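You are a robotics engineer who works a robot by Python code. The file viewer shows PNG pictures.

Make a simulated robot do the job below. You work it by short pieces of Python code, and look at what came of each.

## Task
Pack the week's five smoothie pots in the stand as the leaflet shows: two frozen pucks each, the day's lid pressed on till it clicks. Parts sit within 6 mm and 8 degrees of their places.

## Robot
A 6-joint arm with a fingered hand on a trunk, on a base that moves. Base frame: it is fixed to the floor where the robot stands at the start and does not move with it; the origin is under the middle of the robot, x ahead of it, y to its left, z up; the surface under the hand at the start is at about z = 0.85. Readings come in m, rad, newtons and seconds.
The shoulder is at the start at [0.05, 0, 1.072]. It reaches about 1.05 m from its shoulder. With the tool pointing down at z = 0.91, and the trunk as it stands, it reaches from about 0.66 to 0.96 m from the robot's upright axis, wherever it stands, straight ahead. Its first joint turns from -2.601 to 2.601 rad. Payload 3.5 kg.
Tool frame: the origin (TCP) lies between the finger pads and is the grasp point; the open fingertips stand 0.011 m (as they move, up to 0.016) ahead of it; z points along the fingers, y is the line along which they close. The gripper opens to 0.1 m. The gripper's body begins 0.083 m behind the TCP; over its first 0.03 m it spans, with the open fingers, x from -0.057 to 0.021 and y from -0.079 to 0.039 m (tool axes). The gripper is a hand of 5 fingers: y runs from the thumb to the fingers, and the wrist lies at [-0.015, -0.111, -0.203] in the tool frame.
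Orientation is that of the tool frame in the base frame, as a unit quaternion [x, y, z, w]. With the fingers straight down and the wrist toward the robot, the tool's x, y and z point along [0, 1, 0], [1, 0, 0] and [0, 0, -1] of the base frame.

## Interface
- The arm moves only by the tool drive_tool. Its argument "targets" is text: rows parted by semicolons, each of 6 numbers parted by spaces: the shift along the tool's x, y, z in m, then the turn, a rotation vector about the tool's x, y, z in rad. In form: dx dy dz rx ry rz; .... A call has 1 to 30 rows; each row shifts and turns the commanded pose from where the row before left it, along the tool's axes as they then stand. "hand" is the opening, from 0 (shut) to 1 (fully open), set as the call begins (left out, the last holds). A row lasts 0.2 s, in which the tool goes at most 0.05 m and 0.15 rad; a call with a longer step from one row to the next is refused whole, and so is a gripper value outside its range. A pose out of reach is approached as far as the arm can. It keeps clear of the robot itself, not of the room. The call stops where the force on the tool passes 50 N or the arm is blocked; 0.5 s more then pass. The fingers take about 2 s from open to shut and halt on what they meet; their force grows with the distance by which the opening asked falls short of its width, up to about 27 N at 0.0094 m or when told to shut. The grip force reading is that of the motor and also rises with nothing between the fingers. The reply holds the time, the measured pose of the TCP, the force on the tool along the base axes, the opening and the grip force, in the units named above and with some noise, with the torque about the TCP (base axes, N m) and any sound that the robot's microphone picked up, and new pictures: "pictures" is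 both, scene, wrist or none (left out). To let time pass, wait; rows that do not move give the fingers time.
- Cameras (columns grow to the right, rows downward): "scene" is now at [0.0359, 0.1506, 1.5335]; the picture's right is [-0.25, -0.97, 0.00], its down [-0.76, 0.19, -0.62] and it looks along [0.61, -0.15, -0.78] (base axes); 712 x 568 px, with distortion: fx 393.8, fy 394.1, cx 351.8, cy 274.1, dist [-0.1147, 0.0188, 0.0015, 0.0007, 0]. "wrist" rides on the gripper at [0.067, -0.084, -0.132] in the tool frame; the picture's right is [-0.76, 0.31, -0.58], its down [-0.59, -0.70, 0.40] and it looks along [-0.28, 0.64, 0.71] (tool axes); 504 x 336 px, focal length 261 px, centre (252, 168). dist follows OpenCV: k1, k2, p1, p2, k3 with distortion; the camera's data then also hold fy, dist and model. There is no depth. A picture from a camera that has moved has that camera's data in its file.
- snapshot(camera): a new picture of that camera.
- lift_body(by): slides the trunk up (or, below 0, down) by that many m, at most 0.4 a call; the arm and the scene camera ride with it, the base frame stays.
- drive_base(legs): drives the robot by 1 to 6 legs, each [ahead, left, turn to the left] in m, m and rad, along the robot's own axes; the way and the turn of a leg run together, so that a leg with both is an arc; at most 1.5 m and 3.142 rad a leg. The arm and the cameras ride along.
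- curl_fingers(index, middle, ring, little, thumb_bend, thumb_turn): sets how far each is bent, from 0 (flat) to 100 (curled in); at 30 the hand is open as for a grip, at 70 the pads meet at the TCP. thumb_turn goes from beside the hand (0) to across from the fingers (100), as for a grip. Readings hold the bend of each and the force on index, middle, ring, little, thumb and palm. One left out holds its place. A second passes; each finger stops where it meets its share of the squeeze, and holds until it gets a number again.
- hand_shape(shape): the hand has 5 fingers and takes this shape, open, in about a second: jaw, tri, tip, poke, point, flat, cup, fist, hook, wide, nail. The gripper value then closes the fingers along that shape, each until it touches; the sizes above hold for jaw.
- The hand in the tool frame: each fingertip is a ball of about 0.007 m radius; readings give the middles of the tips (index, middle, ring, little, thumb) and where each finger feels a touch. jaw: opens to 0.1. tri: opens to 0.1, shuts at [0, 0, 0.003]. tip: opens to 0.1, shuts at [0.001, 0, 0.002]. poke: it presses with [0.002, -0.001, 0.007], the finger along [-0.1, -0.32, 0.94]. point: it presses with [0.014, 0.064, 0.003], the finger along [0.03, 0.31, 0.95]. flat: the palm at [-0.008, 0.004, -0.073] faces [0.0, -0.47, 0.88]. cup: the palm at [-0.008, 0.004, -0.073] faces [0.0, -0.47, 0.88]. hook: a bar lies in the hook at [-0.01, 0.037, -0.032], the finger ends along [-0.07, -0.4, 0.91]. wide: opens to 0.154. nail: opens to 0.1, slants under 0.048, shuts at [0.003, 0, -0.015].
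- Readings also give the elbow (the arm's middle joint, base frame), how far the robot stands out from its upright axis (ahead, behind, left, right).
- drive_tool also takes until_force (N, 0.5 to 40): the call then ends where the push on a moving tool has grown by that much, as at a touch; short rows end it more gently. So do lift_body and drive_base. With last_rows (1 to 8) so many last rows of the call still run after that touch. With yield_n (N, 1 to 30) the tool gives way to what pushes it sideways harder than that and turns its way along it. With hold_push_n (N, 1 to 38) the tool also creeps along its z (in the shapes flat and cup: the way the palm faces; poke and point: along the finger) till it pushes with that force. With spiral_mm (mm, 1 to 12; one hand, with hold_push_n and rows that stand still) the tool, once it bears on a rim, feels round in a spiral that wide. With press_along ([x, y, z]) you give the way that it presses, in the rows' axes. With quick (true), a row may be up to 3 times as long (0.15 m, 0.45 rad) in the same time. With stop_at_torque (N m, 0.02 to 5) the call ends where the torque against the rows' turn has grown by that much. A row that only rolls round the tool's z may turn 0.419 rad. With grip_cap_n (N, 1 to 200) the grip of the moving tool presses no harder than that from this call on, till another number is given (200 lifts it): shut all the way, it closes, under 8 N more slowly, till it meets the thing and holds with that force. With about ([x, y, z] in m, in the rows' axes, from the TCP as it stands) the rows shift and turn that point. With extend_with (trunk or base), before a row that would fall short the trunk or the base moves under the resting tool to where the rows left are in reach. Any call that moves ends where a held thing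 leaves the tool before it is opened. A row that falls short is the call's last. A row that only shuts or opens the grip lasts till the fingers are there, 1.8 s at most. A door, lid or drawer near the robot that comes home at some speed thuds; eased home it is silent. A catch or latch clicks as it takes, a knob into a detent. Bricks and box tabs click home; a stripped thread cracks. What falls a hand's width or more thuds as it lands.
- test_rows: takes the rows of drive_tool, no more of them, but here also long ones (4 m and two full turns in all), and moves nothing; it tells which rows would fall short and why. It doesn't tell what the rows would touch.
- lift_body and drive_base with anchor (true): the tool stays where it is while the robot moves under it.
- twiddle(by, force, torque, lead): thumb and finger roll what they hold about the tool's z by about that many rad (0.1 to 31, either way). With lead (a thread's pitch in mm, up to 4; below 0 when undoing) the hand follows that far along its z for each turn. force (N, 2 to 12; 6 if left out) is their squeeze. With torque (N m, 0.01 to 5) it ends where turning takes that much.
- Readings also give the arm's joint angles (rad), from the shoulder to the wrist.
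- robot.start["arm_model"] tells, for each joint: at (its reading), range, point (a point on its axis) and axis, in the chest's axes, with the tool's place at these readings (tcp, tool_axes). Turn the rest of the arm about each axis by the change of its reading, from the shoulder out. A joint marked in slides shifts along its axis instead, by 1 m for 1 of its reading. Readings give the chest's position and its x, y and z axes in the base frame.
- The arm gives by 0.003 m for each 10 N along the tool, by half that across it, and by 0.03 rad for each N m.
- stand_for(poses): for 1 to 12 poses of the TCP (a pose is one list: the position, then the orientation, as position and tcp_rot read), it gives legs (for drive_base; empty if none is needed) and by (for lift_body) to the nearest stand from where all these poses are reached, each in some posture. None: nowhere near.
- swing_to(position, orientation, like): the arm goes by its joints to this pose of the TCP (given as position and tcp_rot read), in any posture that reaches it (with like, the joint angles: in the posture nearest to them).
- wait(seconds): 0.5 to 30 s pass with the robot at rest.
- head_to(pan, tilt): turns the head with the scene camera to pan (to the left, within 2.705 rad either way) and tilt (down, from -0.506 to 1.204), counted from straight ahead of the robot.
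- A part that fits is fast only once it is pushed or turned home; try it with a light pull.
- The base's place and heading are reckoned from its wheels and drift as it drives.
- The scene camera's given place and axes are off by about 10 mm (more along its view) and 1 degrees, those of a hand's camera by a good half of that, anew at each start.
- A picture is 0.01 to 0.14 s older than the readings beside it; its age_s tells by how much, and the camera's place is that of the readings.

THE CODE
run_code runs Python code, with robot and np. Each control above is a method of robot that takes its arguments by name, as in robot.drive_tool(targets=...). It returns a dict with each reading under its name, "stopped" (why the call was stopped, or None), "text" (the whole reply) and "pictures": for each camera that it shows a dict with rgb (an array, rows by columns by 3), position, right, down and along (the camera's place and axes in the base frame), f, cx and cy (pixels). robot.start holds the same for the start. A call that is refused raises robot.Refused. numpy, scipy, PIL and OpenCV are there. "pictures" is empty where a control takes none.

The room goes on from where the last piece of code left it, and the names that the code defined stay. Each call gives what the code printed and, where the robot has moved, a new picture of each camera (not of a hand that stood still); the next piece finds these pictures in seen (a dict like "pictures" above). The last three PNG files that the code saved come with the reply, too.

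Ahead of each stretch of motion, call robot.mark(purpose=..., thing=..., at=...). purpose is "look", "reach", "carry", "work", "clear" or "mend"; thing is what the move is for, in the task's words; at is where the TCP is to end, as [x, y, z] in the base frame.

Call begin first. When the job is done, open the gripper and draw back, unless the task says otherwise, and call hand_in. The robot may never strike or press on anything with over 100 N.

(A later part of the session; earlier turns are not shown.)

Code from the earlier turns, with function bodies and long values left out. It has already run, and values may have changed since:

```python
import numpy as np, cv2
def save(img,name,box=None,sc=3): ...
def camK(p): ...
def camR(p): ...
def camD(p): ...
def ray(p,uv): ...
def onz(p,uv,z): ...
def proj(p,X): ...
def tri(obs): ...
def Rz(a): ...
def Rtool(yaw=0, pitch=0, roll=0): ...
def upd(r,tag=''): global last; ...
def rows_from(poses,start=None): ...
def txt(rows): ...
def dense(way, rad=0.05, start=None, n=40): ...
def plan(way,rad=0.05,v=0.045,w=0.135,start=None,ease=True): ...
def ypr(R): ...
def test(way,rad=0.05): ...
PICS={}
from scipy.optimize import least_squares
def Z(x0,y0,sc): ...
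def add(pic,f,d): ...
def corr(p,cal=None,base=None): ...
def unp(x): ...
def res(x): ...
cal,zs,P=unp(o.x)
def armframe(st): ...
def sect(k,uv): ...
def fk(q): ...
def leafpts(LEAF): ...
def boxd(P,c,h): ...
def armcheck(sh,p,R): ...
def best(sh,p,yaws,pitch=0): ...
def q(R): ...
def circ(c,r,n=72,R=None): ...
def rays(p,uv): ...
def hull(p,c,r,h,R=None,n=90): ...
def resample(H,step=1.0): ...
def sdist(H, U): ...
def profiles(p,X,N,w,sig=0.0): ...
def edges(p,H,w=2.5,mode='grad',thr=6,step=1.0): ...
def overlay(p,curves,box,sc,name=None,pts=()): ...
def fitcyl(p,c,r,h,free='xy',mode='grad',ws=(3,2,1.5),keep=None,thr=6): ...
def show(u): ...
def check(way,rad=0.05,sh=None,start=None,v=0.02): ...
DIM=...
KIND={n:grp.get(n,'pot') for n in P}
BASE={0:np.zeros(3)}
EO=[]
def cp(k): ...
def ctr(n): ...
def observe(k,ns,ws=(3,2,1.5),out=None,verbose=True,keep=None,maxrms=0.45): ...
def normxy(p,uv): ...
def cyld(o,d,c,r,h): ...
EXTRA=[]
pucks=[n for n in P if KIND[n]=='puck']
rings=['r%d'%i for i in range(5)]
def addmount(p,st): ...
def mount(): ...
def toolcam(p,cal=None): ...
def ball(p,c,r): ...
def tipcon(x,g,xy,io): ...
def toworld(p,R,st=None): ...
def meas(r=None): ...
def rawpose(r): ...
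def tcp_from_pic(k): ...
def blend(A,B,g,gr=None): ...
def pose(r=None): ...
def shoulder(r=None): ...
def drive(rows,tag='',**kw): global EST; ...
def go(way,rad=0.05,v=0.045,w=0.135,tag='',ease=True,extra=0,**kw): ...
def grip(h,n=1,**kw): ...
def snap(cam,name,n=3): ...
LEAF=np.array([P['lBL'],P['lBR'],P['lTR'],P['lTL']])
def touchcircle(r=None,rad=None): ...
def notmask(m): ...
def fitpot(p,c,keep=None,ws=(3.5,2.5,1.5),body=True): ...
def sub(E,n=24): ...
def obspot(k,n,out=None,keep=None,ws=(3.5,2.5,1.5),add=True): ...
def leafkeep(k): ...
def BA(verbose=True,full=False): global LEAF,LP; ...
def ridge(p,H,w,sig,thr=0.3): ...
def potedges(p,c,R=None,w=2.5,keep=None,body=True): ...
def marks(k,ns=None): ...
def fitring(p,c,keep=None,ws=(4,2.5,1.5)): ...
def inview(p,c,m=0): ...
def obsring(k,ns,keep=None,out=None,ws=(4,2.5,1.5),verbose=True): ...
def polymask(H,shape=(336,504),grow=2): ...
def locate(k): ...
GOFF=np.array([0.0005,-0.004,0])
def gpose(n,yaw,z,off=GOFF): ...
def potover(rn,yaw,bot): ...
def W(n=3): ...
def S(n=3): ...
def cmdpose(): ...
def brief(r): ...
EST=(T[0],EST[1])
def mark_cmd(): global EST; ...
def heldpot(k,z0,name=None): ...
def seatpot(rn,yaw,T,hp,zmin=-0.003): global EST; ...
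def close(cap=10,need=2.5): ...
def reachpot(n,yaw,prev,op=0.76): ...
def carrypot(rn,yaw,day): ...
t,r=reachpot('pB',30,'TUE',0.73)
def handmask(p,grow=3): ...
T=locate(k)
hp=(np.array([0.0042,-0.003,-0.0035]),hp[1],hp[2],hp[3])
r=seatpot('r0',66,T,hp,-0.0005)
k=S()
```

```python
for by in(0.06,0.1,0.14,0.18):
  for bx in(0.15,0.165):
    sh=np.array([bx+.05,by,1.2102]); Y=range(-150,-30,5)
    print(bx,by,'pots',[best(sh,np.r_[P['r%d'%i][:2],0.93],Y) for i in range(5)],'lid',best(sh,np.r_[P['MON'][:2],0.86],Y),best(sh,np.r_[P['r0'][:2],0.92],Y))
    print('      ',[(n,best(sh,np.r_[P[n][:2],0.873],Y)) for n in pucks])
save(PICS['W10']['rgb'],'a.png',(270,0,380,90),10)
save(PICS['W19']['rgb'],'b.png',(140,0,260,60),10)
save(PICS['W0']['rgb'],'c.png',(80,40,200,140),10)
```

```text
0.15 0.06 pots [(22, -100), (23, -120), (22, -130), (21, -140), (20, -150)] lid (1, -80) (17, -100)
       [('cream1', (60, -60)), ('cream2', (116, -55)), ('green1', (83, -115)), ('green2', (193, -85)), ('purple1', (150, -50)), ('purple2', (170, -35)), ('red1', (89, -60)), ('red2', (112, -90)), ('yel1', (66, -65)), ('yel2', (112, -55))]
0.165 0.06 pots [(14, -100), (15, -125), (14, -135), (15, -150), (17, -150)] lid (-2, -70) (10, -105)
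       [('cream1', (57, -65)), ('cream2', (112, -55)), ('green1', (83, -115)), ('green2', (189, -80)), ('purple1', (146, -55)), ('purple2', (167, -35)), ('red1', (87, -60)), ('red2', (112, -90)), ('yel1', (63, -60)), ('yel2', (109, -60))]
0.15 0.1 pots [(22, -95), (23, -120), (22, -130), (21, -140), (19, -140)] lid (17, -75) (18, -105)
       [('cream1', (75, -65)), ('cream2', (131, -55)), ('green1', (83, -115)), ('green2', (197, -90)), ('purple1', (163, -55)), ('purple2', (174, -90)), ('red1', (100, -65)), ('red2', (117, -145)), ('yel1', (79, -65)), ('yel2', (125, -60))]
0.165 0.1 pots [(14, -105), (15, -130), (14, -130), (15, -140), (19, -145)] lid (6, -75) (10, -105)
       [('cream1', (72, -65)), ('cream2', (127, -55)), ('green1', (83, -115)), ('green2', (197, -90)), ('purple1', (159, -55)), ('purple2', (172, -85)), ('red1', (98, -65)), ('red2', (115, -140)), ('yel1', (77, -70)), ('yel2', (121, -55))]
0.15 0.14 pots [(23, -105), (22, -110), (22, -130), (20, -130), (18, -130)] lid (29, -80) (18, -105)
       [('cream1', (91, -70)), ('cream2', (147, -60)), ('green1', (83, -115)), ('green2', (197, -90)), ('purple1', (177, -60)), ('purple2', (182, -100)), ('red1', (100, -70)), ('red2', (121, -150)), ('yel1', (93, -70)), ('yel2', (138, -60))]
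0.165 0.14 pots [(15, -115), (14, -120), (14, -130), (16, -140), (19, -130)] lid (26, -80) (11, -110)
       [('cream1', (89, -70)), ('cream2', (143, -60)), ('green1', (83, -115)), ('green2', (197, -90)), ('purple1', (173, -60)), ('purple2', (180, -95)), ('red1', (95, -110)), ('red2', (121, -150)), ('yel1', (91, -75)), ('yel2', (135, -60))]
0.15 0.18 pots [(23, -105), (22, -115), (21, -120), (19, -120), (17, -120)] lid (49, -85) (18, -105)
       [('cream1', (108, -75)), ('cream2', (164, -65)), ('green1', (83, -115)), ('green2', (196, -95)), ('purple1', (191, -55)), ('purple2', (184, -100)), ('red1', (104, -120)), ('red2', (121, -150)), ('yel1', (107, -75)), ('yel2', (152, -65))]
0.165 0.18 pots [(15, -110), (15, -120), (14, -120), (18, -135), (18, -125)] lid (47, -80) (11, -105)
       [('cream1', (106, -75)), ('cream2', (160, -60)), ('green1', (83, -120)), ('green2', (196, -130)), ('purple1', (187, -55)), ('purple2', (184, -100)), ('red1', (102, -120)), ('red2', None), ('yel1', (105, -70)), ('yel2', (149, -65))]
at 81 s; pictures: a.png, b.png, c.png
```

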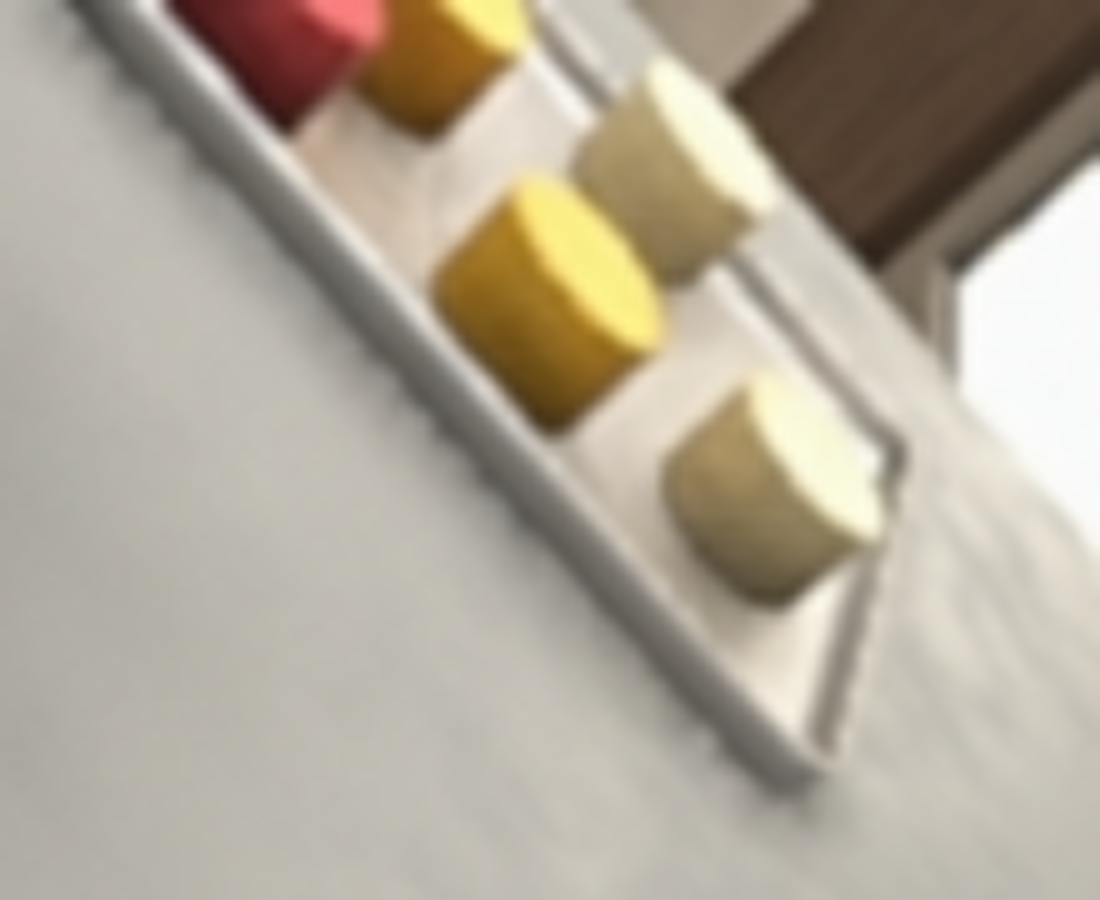

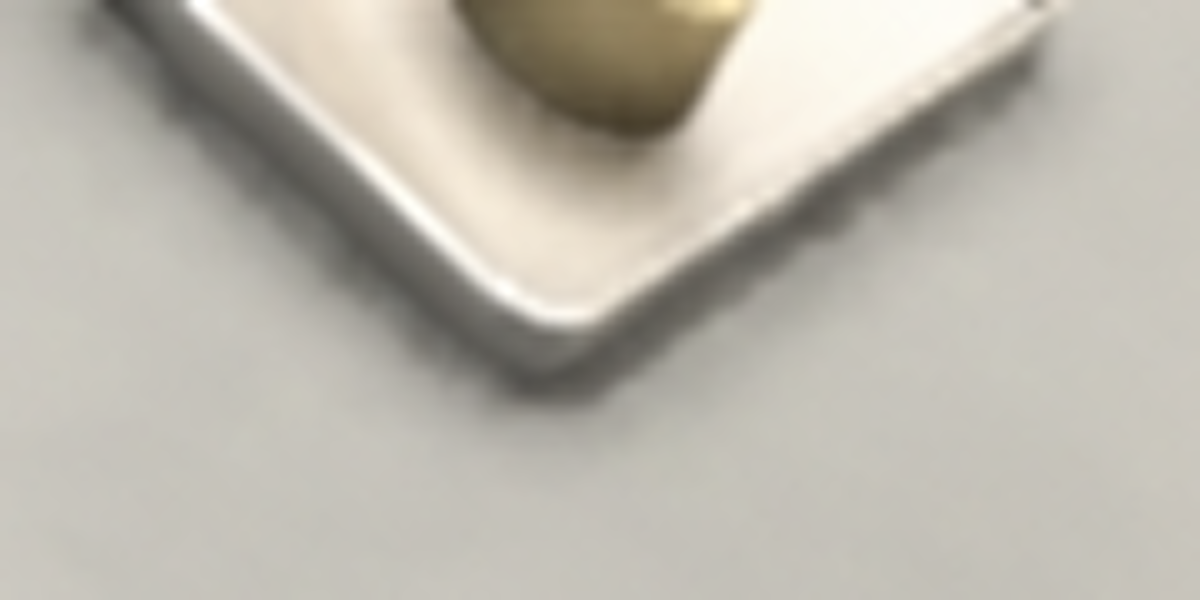

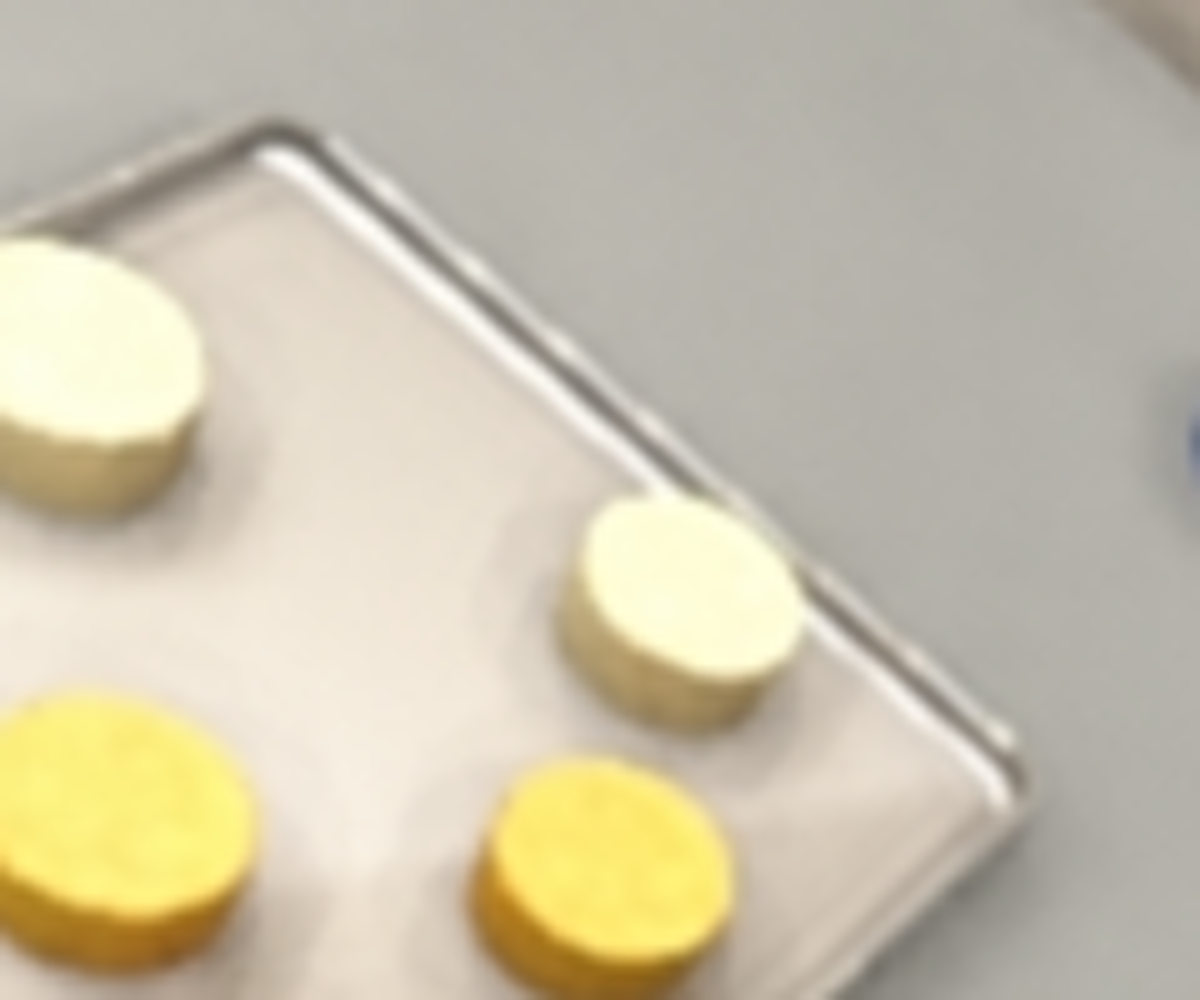

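```python
mark_cmd()
way=[(np.r_[EST[0][:2],0.965],EST[1]),([0.87,0.17,1.01],Rtool(0))]
check(way,0.025)
for y in np.linspace(-0.317,0.14,5): print(np.round(armcheck(np.array([0.197,y,1.21]),np.array([0.87,0.17,1.01]),Rtool(0)),3))
robot.mark(purpose='clear',thing='the pot in the MON socket',at=way[0][0].tolist())
grip(0.65)
robot.mark(purpose='reach',thing='the first frozen puck (blueberry)',at=[0.663,0.406,0.873])
r=go(way,0.025,v=0.04,hand=0.62)
kw_=W()
r=upd(robot.drive_base(legs=[[-0.002,0.458,0.0]],anchor=True)); print(r['text'])
CUR=2;BASE[2]=BASE[1].copy(); EST=meas()
kw2=W();ks=S()
overlay(cp(kw2),marks(kw2),(0,0,504,336),3,'a.png');overlay(cp(ks),marks(ks)+[proj(cp(ks),LEAF)],(120,130,680,460),3,'b.png'); print(kw_,kw2,ks)
```

```text
clear arm 21 (end 62) hand 157 mm; ext 0.245..0.324; q6 max 1.09; el -0.09..0.00
[0.062 0.157 0.254 1.095 0.004]
[0.062 0.157 0.186 1.042 0.004]
[0.059 0.157 0.132 0.99  0.005]
[0.054 0.157 0.096 0.949 0.005]
[0.054 0.157 0.082 0.93  0.005]
t 82.4 EST [0.9869 0.0534 0.9133] [66.2 -0.1 -0. ] F [0.3, -0.5, 0.2] w 0.0666 gF 0.1 ff [0.0, 0.1, 0.0, 0.0, 0.0, 0.0] cz 1.2106  {'mean force': [0.18, 0.01, -0.49], 'err': ([-1.3, -1.2, 0.5], [-0.07, 0.01, 0.18])}
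   tips [0.009, 0.0403, 0.0042] [-0.0089, 0.039, 0.004] [-0.0006, -0.0417, 0.0032]
t 85.1 EST [0.8698 0.1706 1.0103] [-0.1 -0.  -0. ] F [0.0, 0.7, 0.9] w 0.0625 gF 0.1 ff [0.0, 0.0, 0.0, 0.0, 0.0, 0.0] cz 1.2105  {'err': ([-0.5, 2.1, 1.1], [-0.08, 0.08, -0.32])}
time_s: 94.9
position: [0.8738, 0.1793, 1.0122]
tcp_rot: [0.704, 0.71, 0.0, 0.002]
contact_force: [-1.1, 0.0, 0.6]
ft_torque: [-0.01, 0.02, -0.01]
gripper_width: 0.0625
gripper_force: 0.0
shape: tri
bend: [45.0, 45.0, 94.0, 95.0, 45.0, 100.0]
finger forces: [0.0, 0.0, 0.0, 0.0, 0.1, 0.1]
fingertips: [[0.01, 0.038, 0.0039], [-0.0091, 0.0385, 0.0043], [-0.0226, -0.0164, -0.0409], [-0.0327, -0.0158, -0.0479], [-0.0001, -0.0394, 0.0029]]
joint angles: [-0.03, 1.578, 0.0, 0.08, -0.017, -0.932, 0.028]
elbow: [0.662, 0.163, 1.2146]
trunk travel left (down, up): [-0.706, 0.004]
robot x, y, heading: [0.156, 0.1469, -0.0]
stands out: [0.786, 0.329, 0.31, 0.31]
chest position: [0.1515, 0.1475, 1.2108]
chest axes: [[1.0, 0.001, 0.0006], [-0.001, 1.0, -0.0007], [-0.0006, 0.0007, 1.0]]
head pan, tilt: [-0.248, 0.897]
W24 W25 S26
at 95 s; pictures: scene, wrist, a.png, b.png
```

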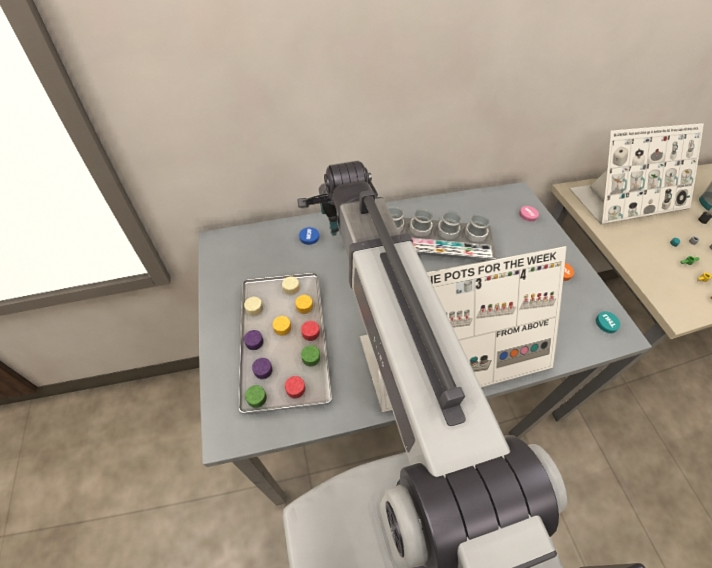

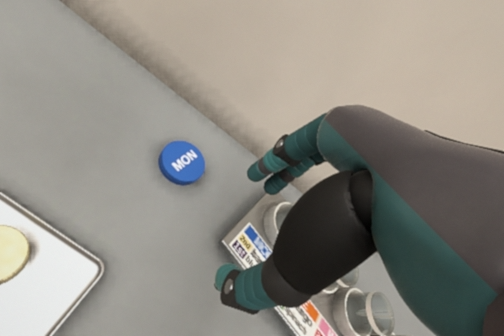

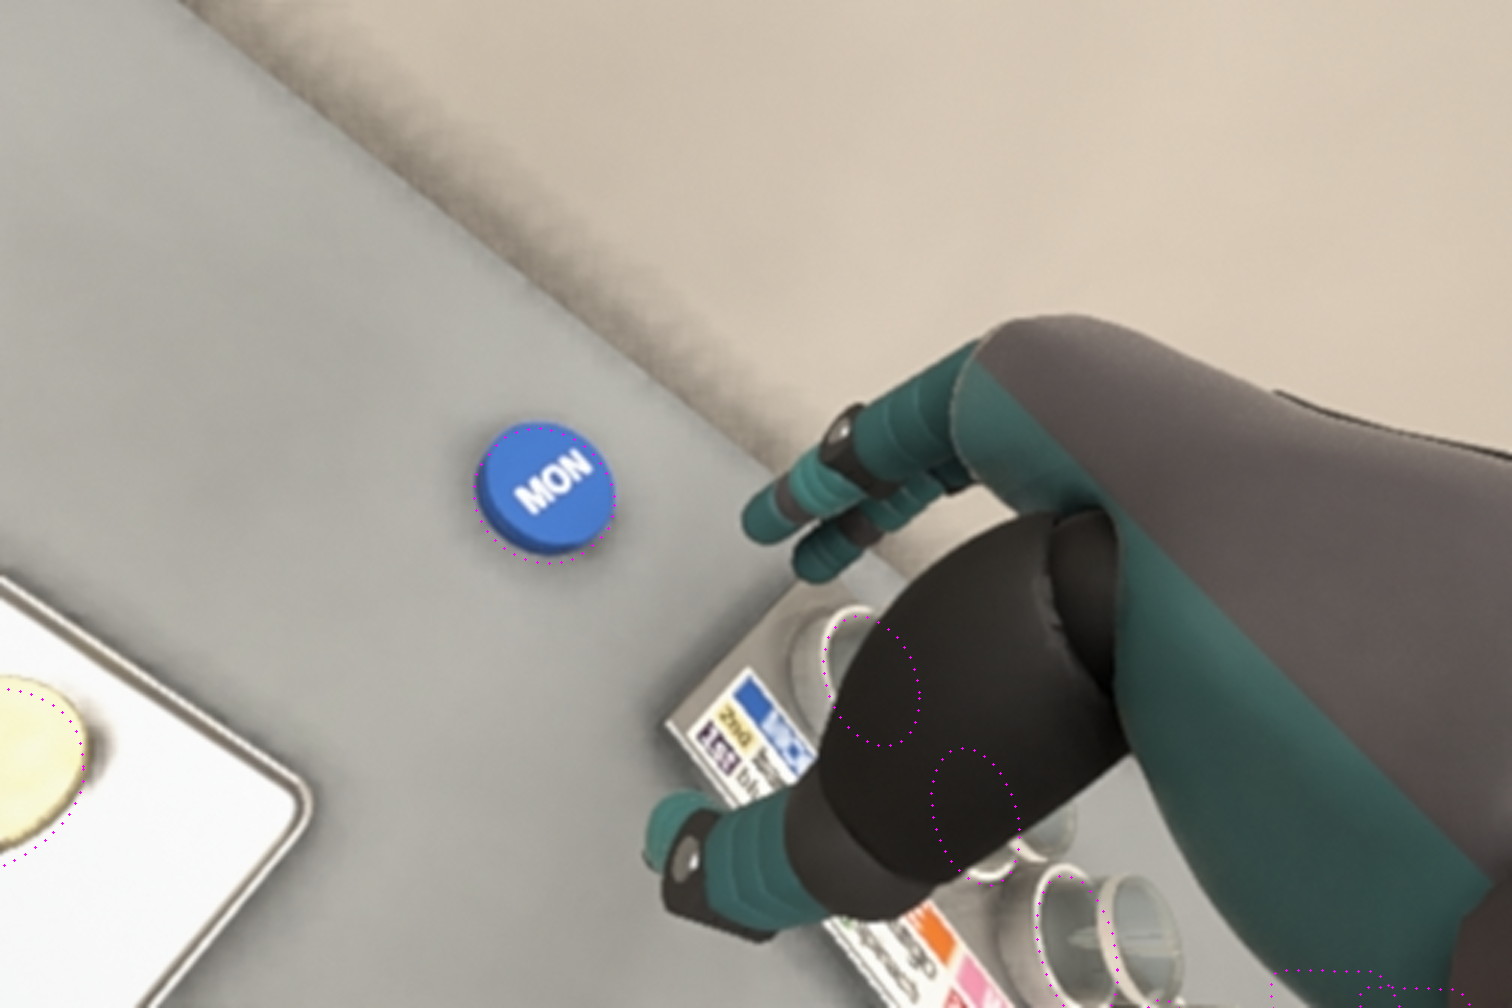

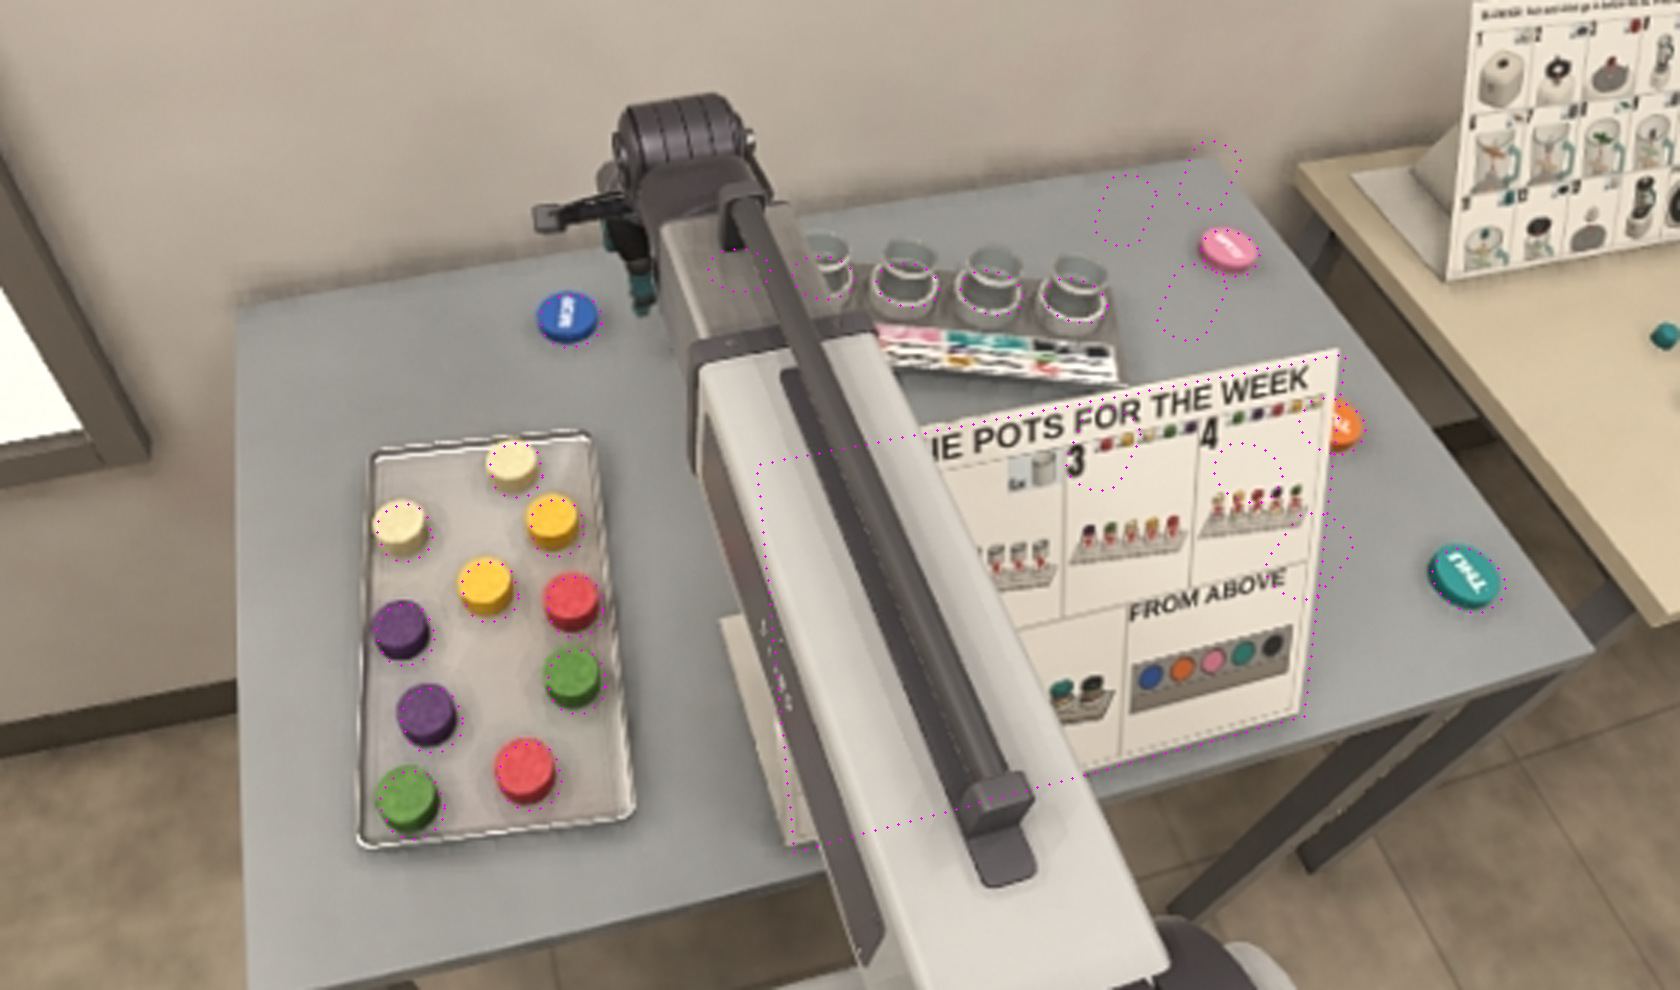

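```python
for n in('pA','pB','pC','pD','pE'): KIND[n]='pot'
GONE={'pA','pB','pC','pD','pE'}
def marks(k,ns=None):
    p=cp(k); cs=[]
    for n in ns or [n for n in P if n not in GONE]:
        kd=KIND[n]
        if kd+'_r' in DIM and inview(p,ctr(n),40): cs.append(hull(p,ctr(n),DIM[kd+'_r'],DIM.get(kd+'_h',0)))
    return cs
observe('S26',pucks+['MON','THU','WED'],verbose=False); observe('W25',['MON'],ws=(5,3,1.5)); observe('W24',['MON'],ws=(5,3,1.5))
z=Z(120,130,3); add('S26',z,dict(lTR=(1340,350),lBR=(1299,713),tFR=(1594,648)))
o=BA(full=True); print(shoulder())
EST=blend(meas(),tcp_from_pic('W25'),0.7); mark_cmd()
def puckclear(n,yaw,op=0.0395):
    R=Rtool(yaw); g=ctr(n); tips=np.array([[0.009,op,0],[-0.009,op,0],[0,-op-0.002,0]])@R.T+g
    return min([np.linalg.norm(tips[:,:2]-P[m][:2],axis=1).min()-0.0212-0.008 for m in pucks if m!=n and m not in GONE]+[1])
sh=shoulder()
for n in pucks: print(n,[(y,round(puckclear(n,y)*1e3),round(armcheck(sh,np.r_[P[n][:2],0.873],Rtool(y))[2],3).item()) for y in(-70,-90,-105,-120,-135)])
for n in rings: print(n,[(y,round(armcheck(sh,np.r_[P[n][:2],0.93],Rtool(y))[0]*1e3),round(armcheck(sh,np.r_[P[n][:2],0.93],Rtool(y))[2],3).item(),round(armcheck(sh,np.r_[P[n][:2],0.93],Rtool(y))[3],2).item()) for y in(-70,-90,-105,-120)])
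g,R=gpose('purple1',-90,0.873,np.array([0.001,-0.002,0]))
way=[([0.72,0.37,0.98],Rtool(-70)),(g+[0,0,0.04],R)]
check(way,0.05)
r=go(way,0.05)
k=W();ks=S()
out=([],[]); observe(k,[n for n in pucks if inview(cp(k),ctr(n))],out=out,keep=notmask(handmask(PICS[k])),ws=(4,2.5,1.5))
overlay(cp(k),marks(k),(0,0,504,336),3,'a.png',out[1]); save(PICS[ks]['rgb'],'b.png',(340,190,510,270),9); print(k,ks)
```

```text
W25 MON d(mm) 3.3 1.4 n 139 rms 0.10 
W24 MON d(mm) 0.7 -1.4 n 140 rms 0.12 
rms px 0.24 cal {'scene': array([ 0.0027,  0.0092, -0.0149,  0.003 ,  0.0006, -0.0224]), 'wrist': array([-0.0021,  0.0005, -0.0044,  0.004 ,  0.0082,  0.0012])} sd [0.0004 0.0004 0.0007 0.0008 0.0009 0.001 ]
tab 0.8478±0.9 lid_z 0.8609±0.8 lid_r 0.0291±0.1 lid_h 0.0125±0.2 puck_z 0.8743±1.1 puck_r 0.0212±0.1 puck_h 0.0215±0.3 ring_z 0.8847±0.8 ring_r 0.0304±0.1 pot_z 0.9028±0.9 pot_r 0.0252±0.1 pot_h 0.0551±0.5 lT 1.1131±1.0 lB 0.8526±1.4 t2BL 0.8075±6.3 potS_z 0.9117±35.4 potS_r 0.0262±50.0 potS_h 0.0500±50.0 band_z 0.9002±0.8 band_r 0.0253±0.2 bandS_z 0.9092±35.4 bandS_r 0.0253±0.3
base {0: array([0., 0., 0.]), 1: array([-0.0014,  0.0008, -0.0025]), 2: array([-0.0044, -0.003 , -0.0013])}
FRI(0.6638,-0.3409) MON(0.9788,0.2206) THU(0.5131,-0.4799) TUE(0.6945,-0.4522) WED(0.9318,-0.4762) cream1(0.8028,0.2971) cream2(0.7586,0.3972) green1(0.5930,0.2802) green2(0.5222,0.4121) lBL(0.4330,0.1535) lBR(0.4373,-0.2657) lTL(0.5827,0.1556) lTR(0.5858,-0.2633) pA(0.9966,-0.3761) pB(1.0335,-0.5001) pC(0.5597,-0.3315) pD(0.8550,-0.3785) pE(0.7048,-0.2070) purple1(0.6620,0.4046) purple2(0.5850,0.3914) r0(0.9823,0.0522) r1(0.9550,-0.0252) r2(0.9278,-0.1025) r3(0.9007,-0.1797) r4(0.8734,-0.2569) red1(0.6581,0.2697) red2(0.5254,0.3262) t2BL(1.1028,-0.6934) tFL(0.4068,0.5323) tFR(0.4229,-0.5612) yel1(0.7370,0.2724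) yel2(0.6867,0.3345)
[0.1984 0.1433 1.2111]
cream1 [(-70, 39, 0.142), (-90, 29, 0.18), (-105, 19, 0.207), (-120, 9, 0.229), (-135, 2, 0.248)]
cream2 [(-70, 41, 0.153), (-90, 38, 0.19), (-105, 30, 0.214), (-120, 26, 0.234), (-135, 27, 0.249)]
green1 [(-70, 20, -0.042), (-90, 34, -0.007), (-105, 44, 0.017), (-120, 35, 0.037), (-135, 24, 0.052)]
green2 [(-70, 14, -0.003), (-90, 18, 0.028), (-105, 16, 0.046), (-120, 20, 0.06), (-135, 28, 0.068)]
purple1 [(-70, 7, 0.084), (-90, 5, 0.119), (-105, 10, 0.141), (-120, 19, 0.159), (-135, 14, 0.171)]
purple2 [(-70, 23, 0.021), (-90, 28, 0.054), (-105, 21, 0.075), (-120, 19, 0.091), (-135, 20, 0.102)]
red1 [(-70, 21, 0.005), (-90, 8, 0.042), (-105, 1, 0.067), (-120, 1, 0.089), (-135, 6, 0.106)]
red2 [(-70, 18, -0.063), (-90, 15, -0.03), (-105, 19, -0.01), (-120, 19, 0.007), (-135, 18, 0.018)]
yel1 [(-70, 14, 0.074), (-90, 25, 0.112), (-105, 28, 0.138), (-120, 17, 0.161), (-135, 8, 0.179)]
yel2 [(-70, 4, 0.061), (-90, 3, 0.098), (-105, 1, 0.122), (-120, 2, 0.142), (-135, 2, 0.158)]
r0 [(-70, 19, 0.256, 1.28), (-90, 21, 0.293, 1.51), (-105, 23, 0.322, 1.66), (-120, 24, 0.35, 1.81)]
r1 [(-70, 17, 0.232, 1.22), (-90, 19, 0.268, 1.44), (-105, 21, 0.297, 1.6), (-120, 22, 0.326, 1.75)]
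r2 [(-70, 15, 0.217, 1.15), (-90, 17, 0.251, 1.37), (-105, 19, 0.28, 1.54), (-120, 21, 0.309, 1.69)]
r3 [(-70, 12, 0.212, 1.09), (-90, 15, 0.243, 1.31), (-105, 17, 0.271, 1.47), (-120, 19, 0.3, 1.63)]
r4 [(-70, 10, 0.216, 1.03), (-90, 13, 0.245, 1.24), (-105, 15, 0.272, 1.41), (-120, 17, 0.3, 1.57)]
clear arm 49 (end 177) hand 143 mm; ext 0.048..0.109; q6 max 1.82; el -0.16..0.00
t 98.5 EST [0.6612 0.4033 0.9136] [-89.9  -0.    0. ] F [0.5, 0.1, 0.0] w 0.0625 gF 0.1 ff [0.1, 0.0, 0.0, 0.1, 0.0, 0.1] cz 1.2103  {'err': ([0.5, 2.4, 2.1], [-0.0, 0.0, 0.15])}
W27 cream1 d(mm) 0.1 -0.7 n 159 rms 0.42 
W27 cream2 d(mm) 0.3 -0.3 n 198 rms 0.44 
W27 green1 d(mm) -5.1 2.9 n 6 rms 0.24 
W27 green2 d(mm) -1.7 -0.4 n 52 rms 0.22 
W27 purple1 d(mm) -0.2 0.3 n 178 rms 0.11 
numpy/_core/fromnumeric.py:3860: RuntimeWarning: Mean of empty slice.
  return _methods._mean(a, axis=axis, dtype=dtype,
numpy/_core/_methods.py:144: RuntimeWarning: invalid value encountered in scalar divide
  ret = ret.dtype.type(ret / rcount)
W27 purple2 d(mm) 0.0 0.0 n 0 rms nan SKIP
W27 red1 d(mm) -0.5 -0.7 n 90 rms 0.26 
W27 red2 d(mm) 0.0 0.0 n 0 rms nan SKIP
W27 yel1 d(mm) 0.2 -1.1 n 118 rms 0.40 
W27 yel2 d(mm) 0.0 -0.3 n 139 rms 0.25 
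W27 S28
at 99 s; pictures: scene, wrist, a.png, b.png
```

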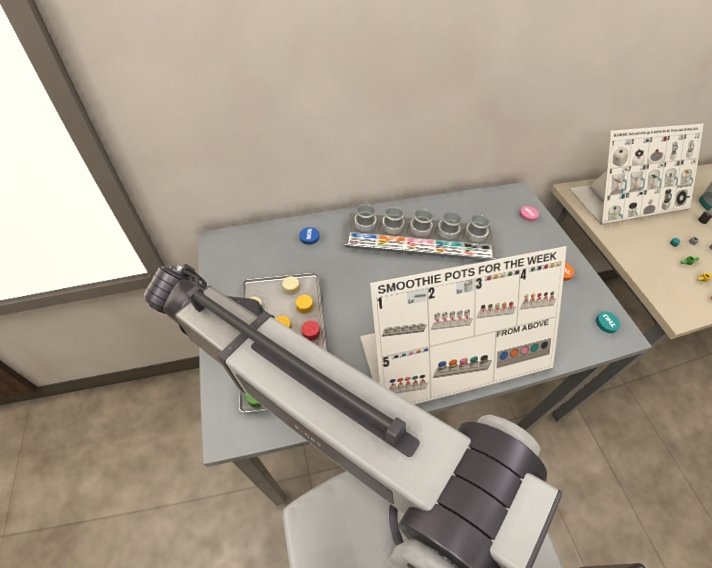

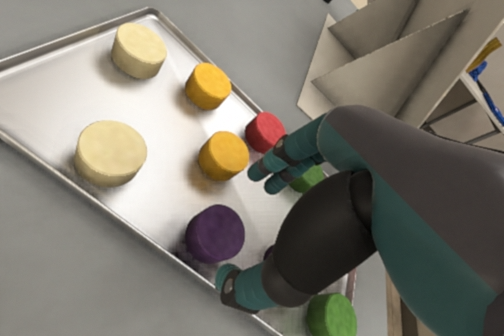

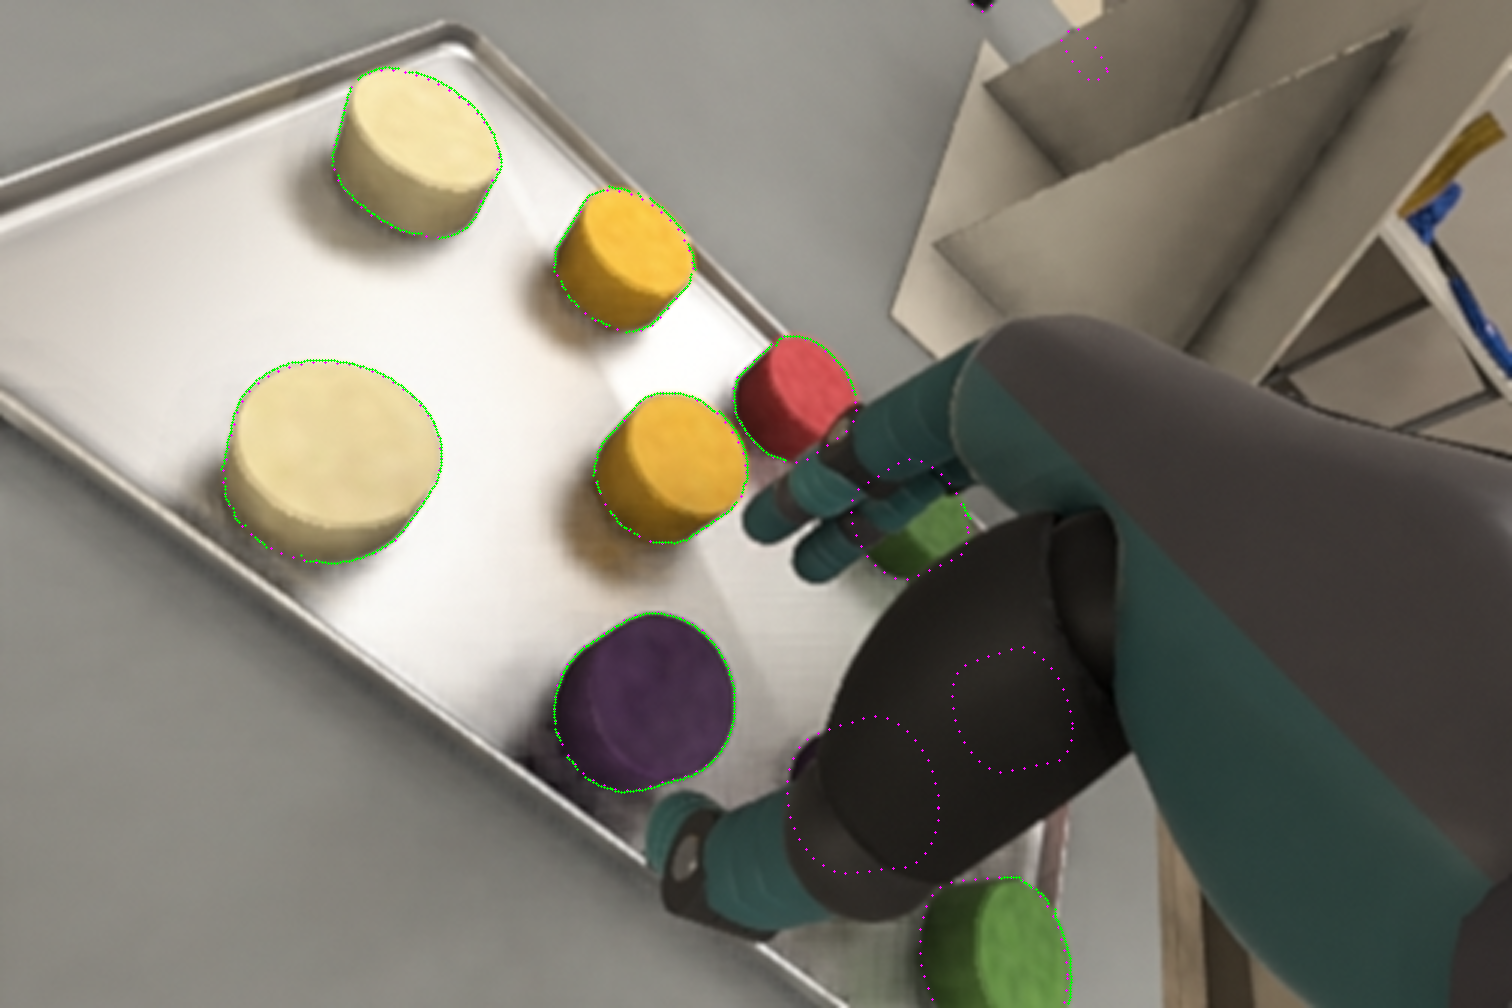

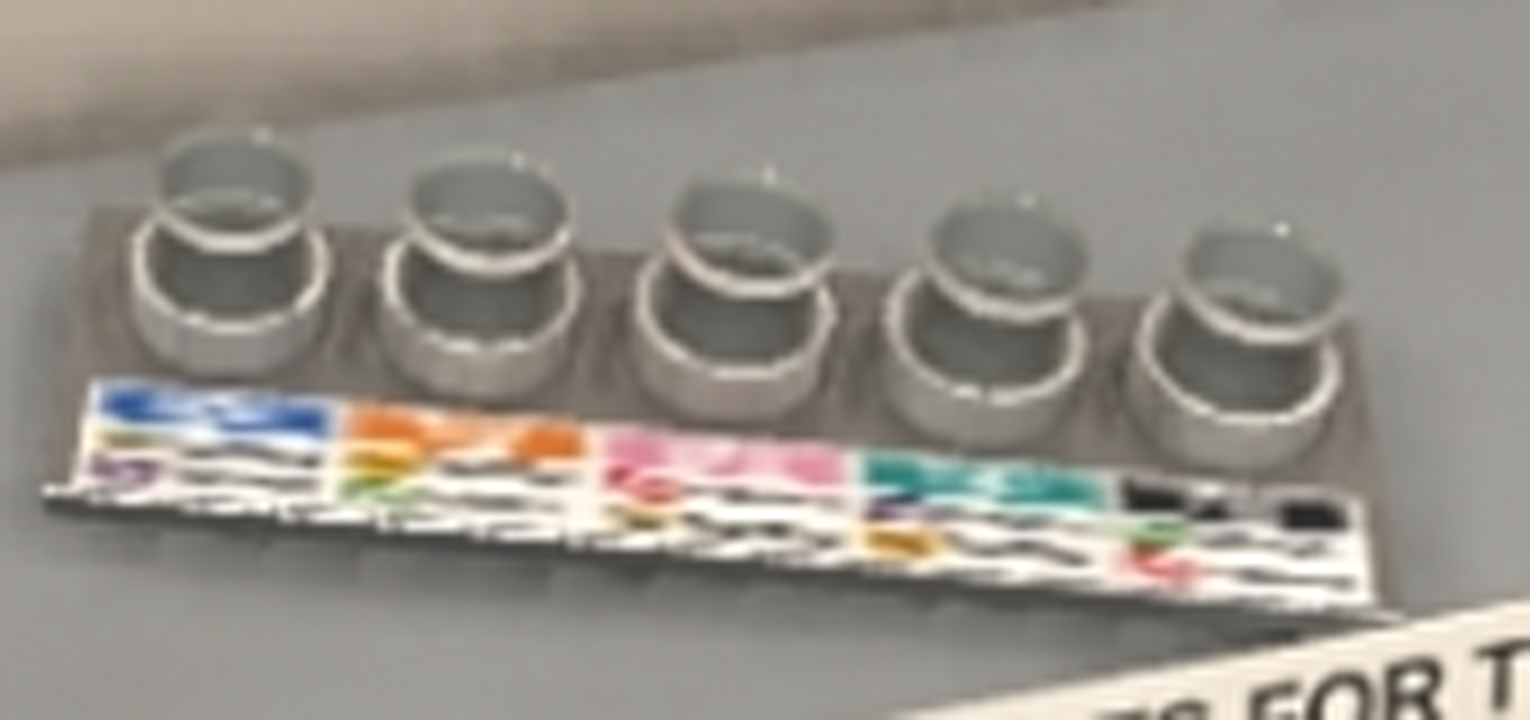

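```python
EO[:]=[e for e in EO if not(e[0]=='W27' and e[1] in('green1',))]
p=cp('S28'); observe('S28',['MON','THU','WED','cream1','yel1','red1'],verbose=False)
z=Z(0,0,1)
for i in range(5):
    n='q%d'%i; KIND[n]='potS'; P[n]=np.r_[P['r%d'%i][:2],0.9165]
DIM['potS_z']=0.9165;DIM['bandS_z']=0.914
def obsq(k,ids,keep=None,out=None):
    p=cp(k)
    for i in ids:
        n='q%d'%i; c=ctr(n).copy()
        for w in(2.5,1.5):
            E,F=potedges(p,c,None,w,keep,False)
            if len(F)<6: break
            v=c-p['position']; v[2]=0; v/=np.linalg.norm(v)
            o=least_squares(lambda x:np.r_[sdist(hull(p,np.r_[x,c[2]-.0025],DIM['band_r'],0),F),(x-P[n][:2])/.004],c[:2],loss='soft_l1',f_scale=.4,x_scale=.001); c[:2]=o.x
        else:
            F=F[np.abs(o.fun[:-2])<0.8]; print(k,n,np.round((c-ctr(n))[:2]*1e3,1),len(F))
            EO[:]=[e for e in EO if e[:2]!=(k,n)]; EO.append((k,n,'bandS',sub(F,16)))
            if out is not None: out[1].append(F)
def nearring(k,ids,out=None):
    p=cp(k)
    for i in ids:
        c=ctr('r%d'%i); top=hull(p,ctr('q%d'%i),0.027,0.03); obsring(k,['r%d'%i],lambda E:(sdist(top,E)>1.0),out,ws=(1.5,1.5),verbose=False)
out=([],[]); obsq('S28',range(5),out=out); nearring('S28',range(5),out); obsq('S26',[2,3,4]); obsq('S12',[4]); obsq('S17',[3]); obsq('S20',[2]); obsq('S23',[1])
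for k in('S12','S17','S20','S23'): observe(k,['MON','WED','cream2','purple1','green2','red2'],verbose=False)
def qcon(x,g,xy,io): return np.concatenate([(xy[io['q%d'%i]]-xy[io['r%d'%i]])/0.001 for i in range(5)])
EXTRA[:]=[tipcon,qcon]
o=BA(); print([np.round((P['q%d'%i]-P['r%d'%i])[:2]*1e3,1) for i in range(5)])
overlay(cp('S28'),[hull(cp('S28'),ctr('q%d'%i),0.0265,0) for i in range(5)],(340,190,510,270),9,'b.png',out[1])
p=cp('W18'); c=obspot('W18','pA',add=False)
overlay(p,[hull(p,c+[0,0,0.001],0.0265,0),hull(p,c+[0,0,0.001],0.0235,0)],(195,170,305,280),11,'a.png');
```

```text
S28 q0 [ 3.  -0.2] 17
S28 q1 [ 3.3 -0.6] 17
S28 q2 [ 2.9 -2. ] 18
S28 q3 [ 3.2 -2.4] 17
S28 q4 [ 4.  -1.4] 17
S26 q2 [ 1.9 -1.9] 18
S26 q3 [ 2.3 -2.1] 17
S26 q4 [ 2.9 -1.3] 17
S12 q4 [2.4 0. ] 19
S17 q3 [ 2.1 -1.2] 19
S20 q2 [ 1.9 -1. ] 19
S23 q1 [2.1 0.5] 18
rms px 0.24 cal {'scene': array([ 0.0027,  0.0091, -0.015 ,  0.0029,  0.0003, -0.0224]), 'wrist': array([-0.0021,  0.0004, -0.0044,  0.004 ,  0.0081,  0.0016])} sd [0.0004 0.0004 0.0007 0.0007 0.0008 0.0009]
tab 0.8480±0.9 lid_z 0.8611±0.8 lid_r 0.0291±0.1 lid_h 0.0126±0.2 puck_z 0.8746±0.8 puck_r 0.0212±0.0 puck_h 0.0218±0.2 ring_z 0.8848±0.7 ring_r 0.0304±0.0 pot_z 0.9029±0.9 pot_r 0.0252±0.1 pot_h 0.0550±0.5 lT 1.1131±0.9 lB 0.8527±1.4 t2BL 0.8073±6.2 potS_z 0.9191±1.0 potS_r 0.0262±50.0 potS_h 0.0500±50.0 band_z 0.9003±0.8 band_r 0.0253±0.2 bandS_z 0.9166±1.0 bandS_r 0.0253±0.3
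base {0: array([0., 0., 0.]), 1: array([-0.0014,  0.0007, -0.0023]), 2: array([-0.0046, -0.0033, -0.0013])}
[array([-0.2,  0.2]), array([-0.1,  0.2]), array([-0.2, -0.4]), array([ 0.1, -0.4]), array([0.4, 0.3])]
W18 pA d(mm) [-1.1  0.1] 76 63 rms 0.22
at 99 s; pictures: b.png, a.png
```

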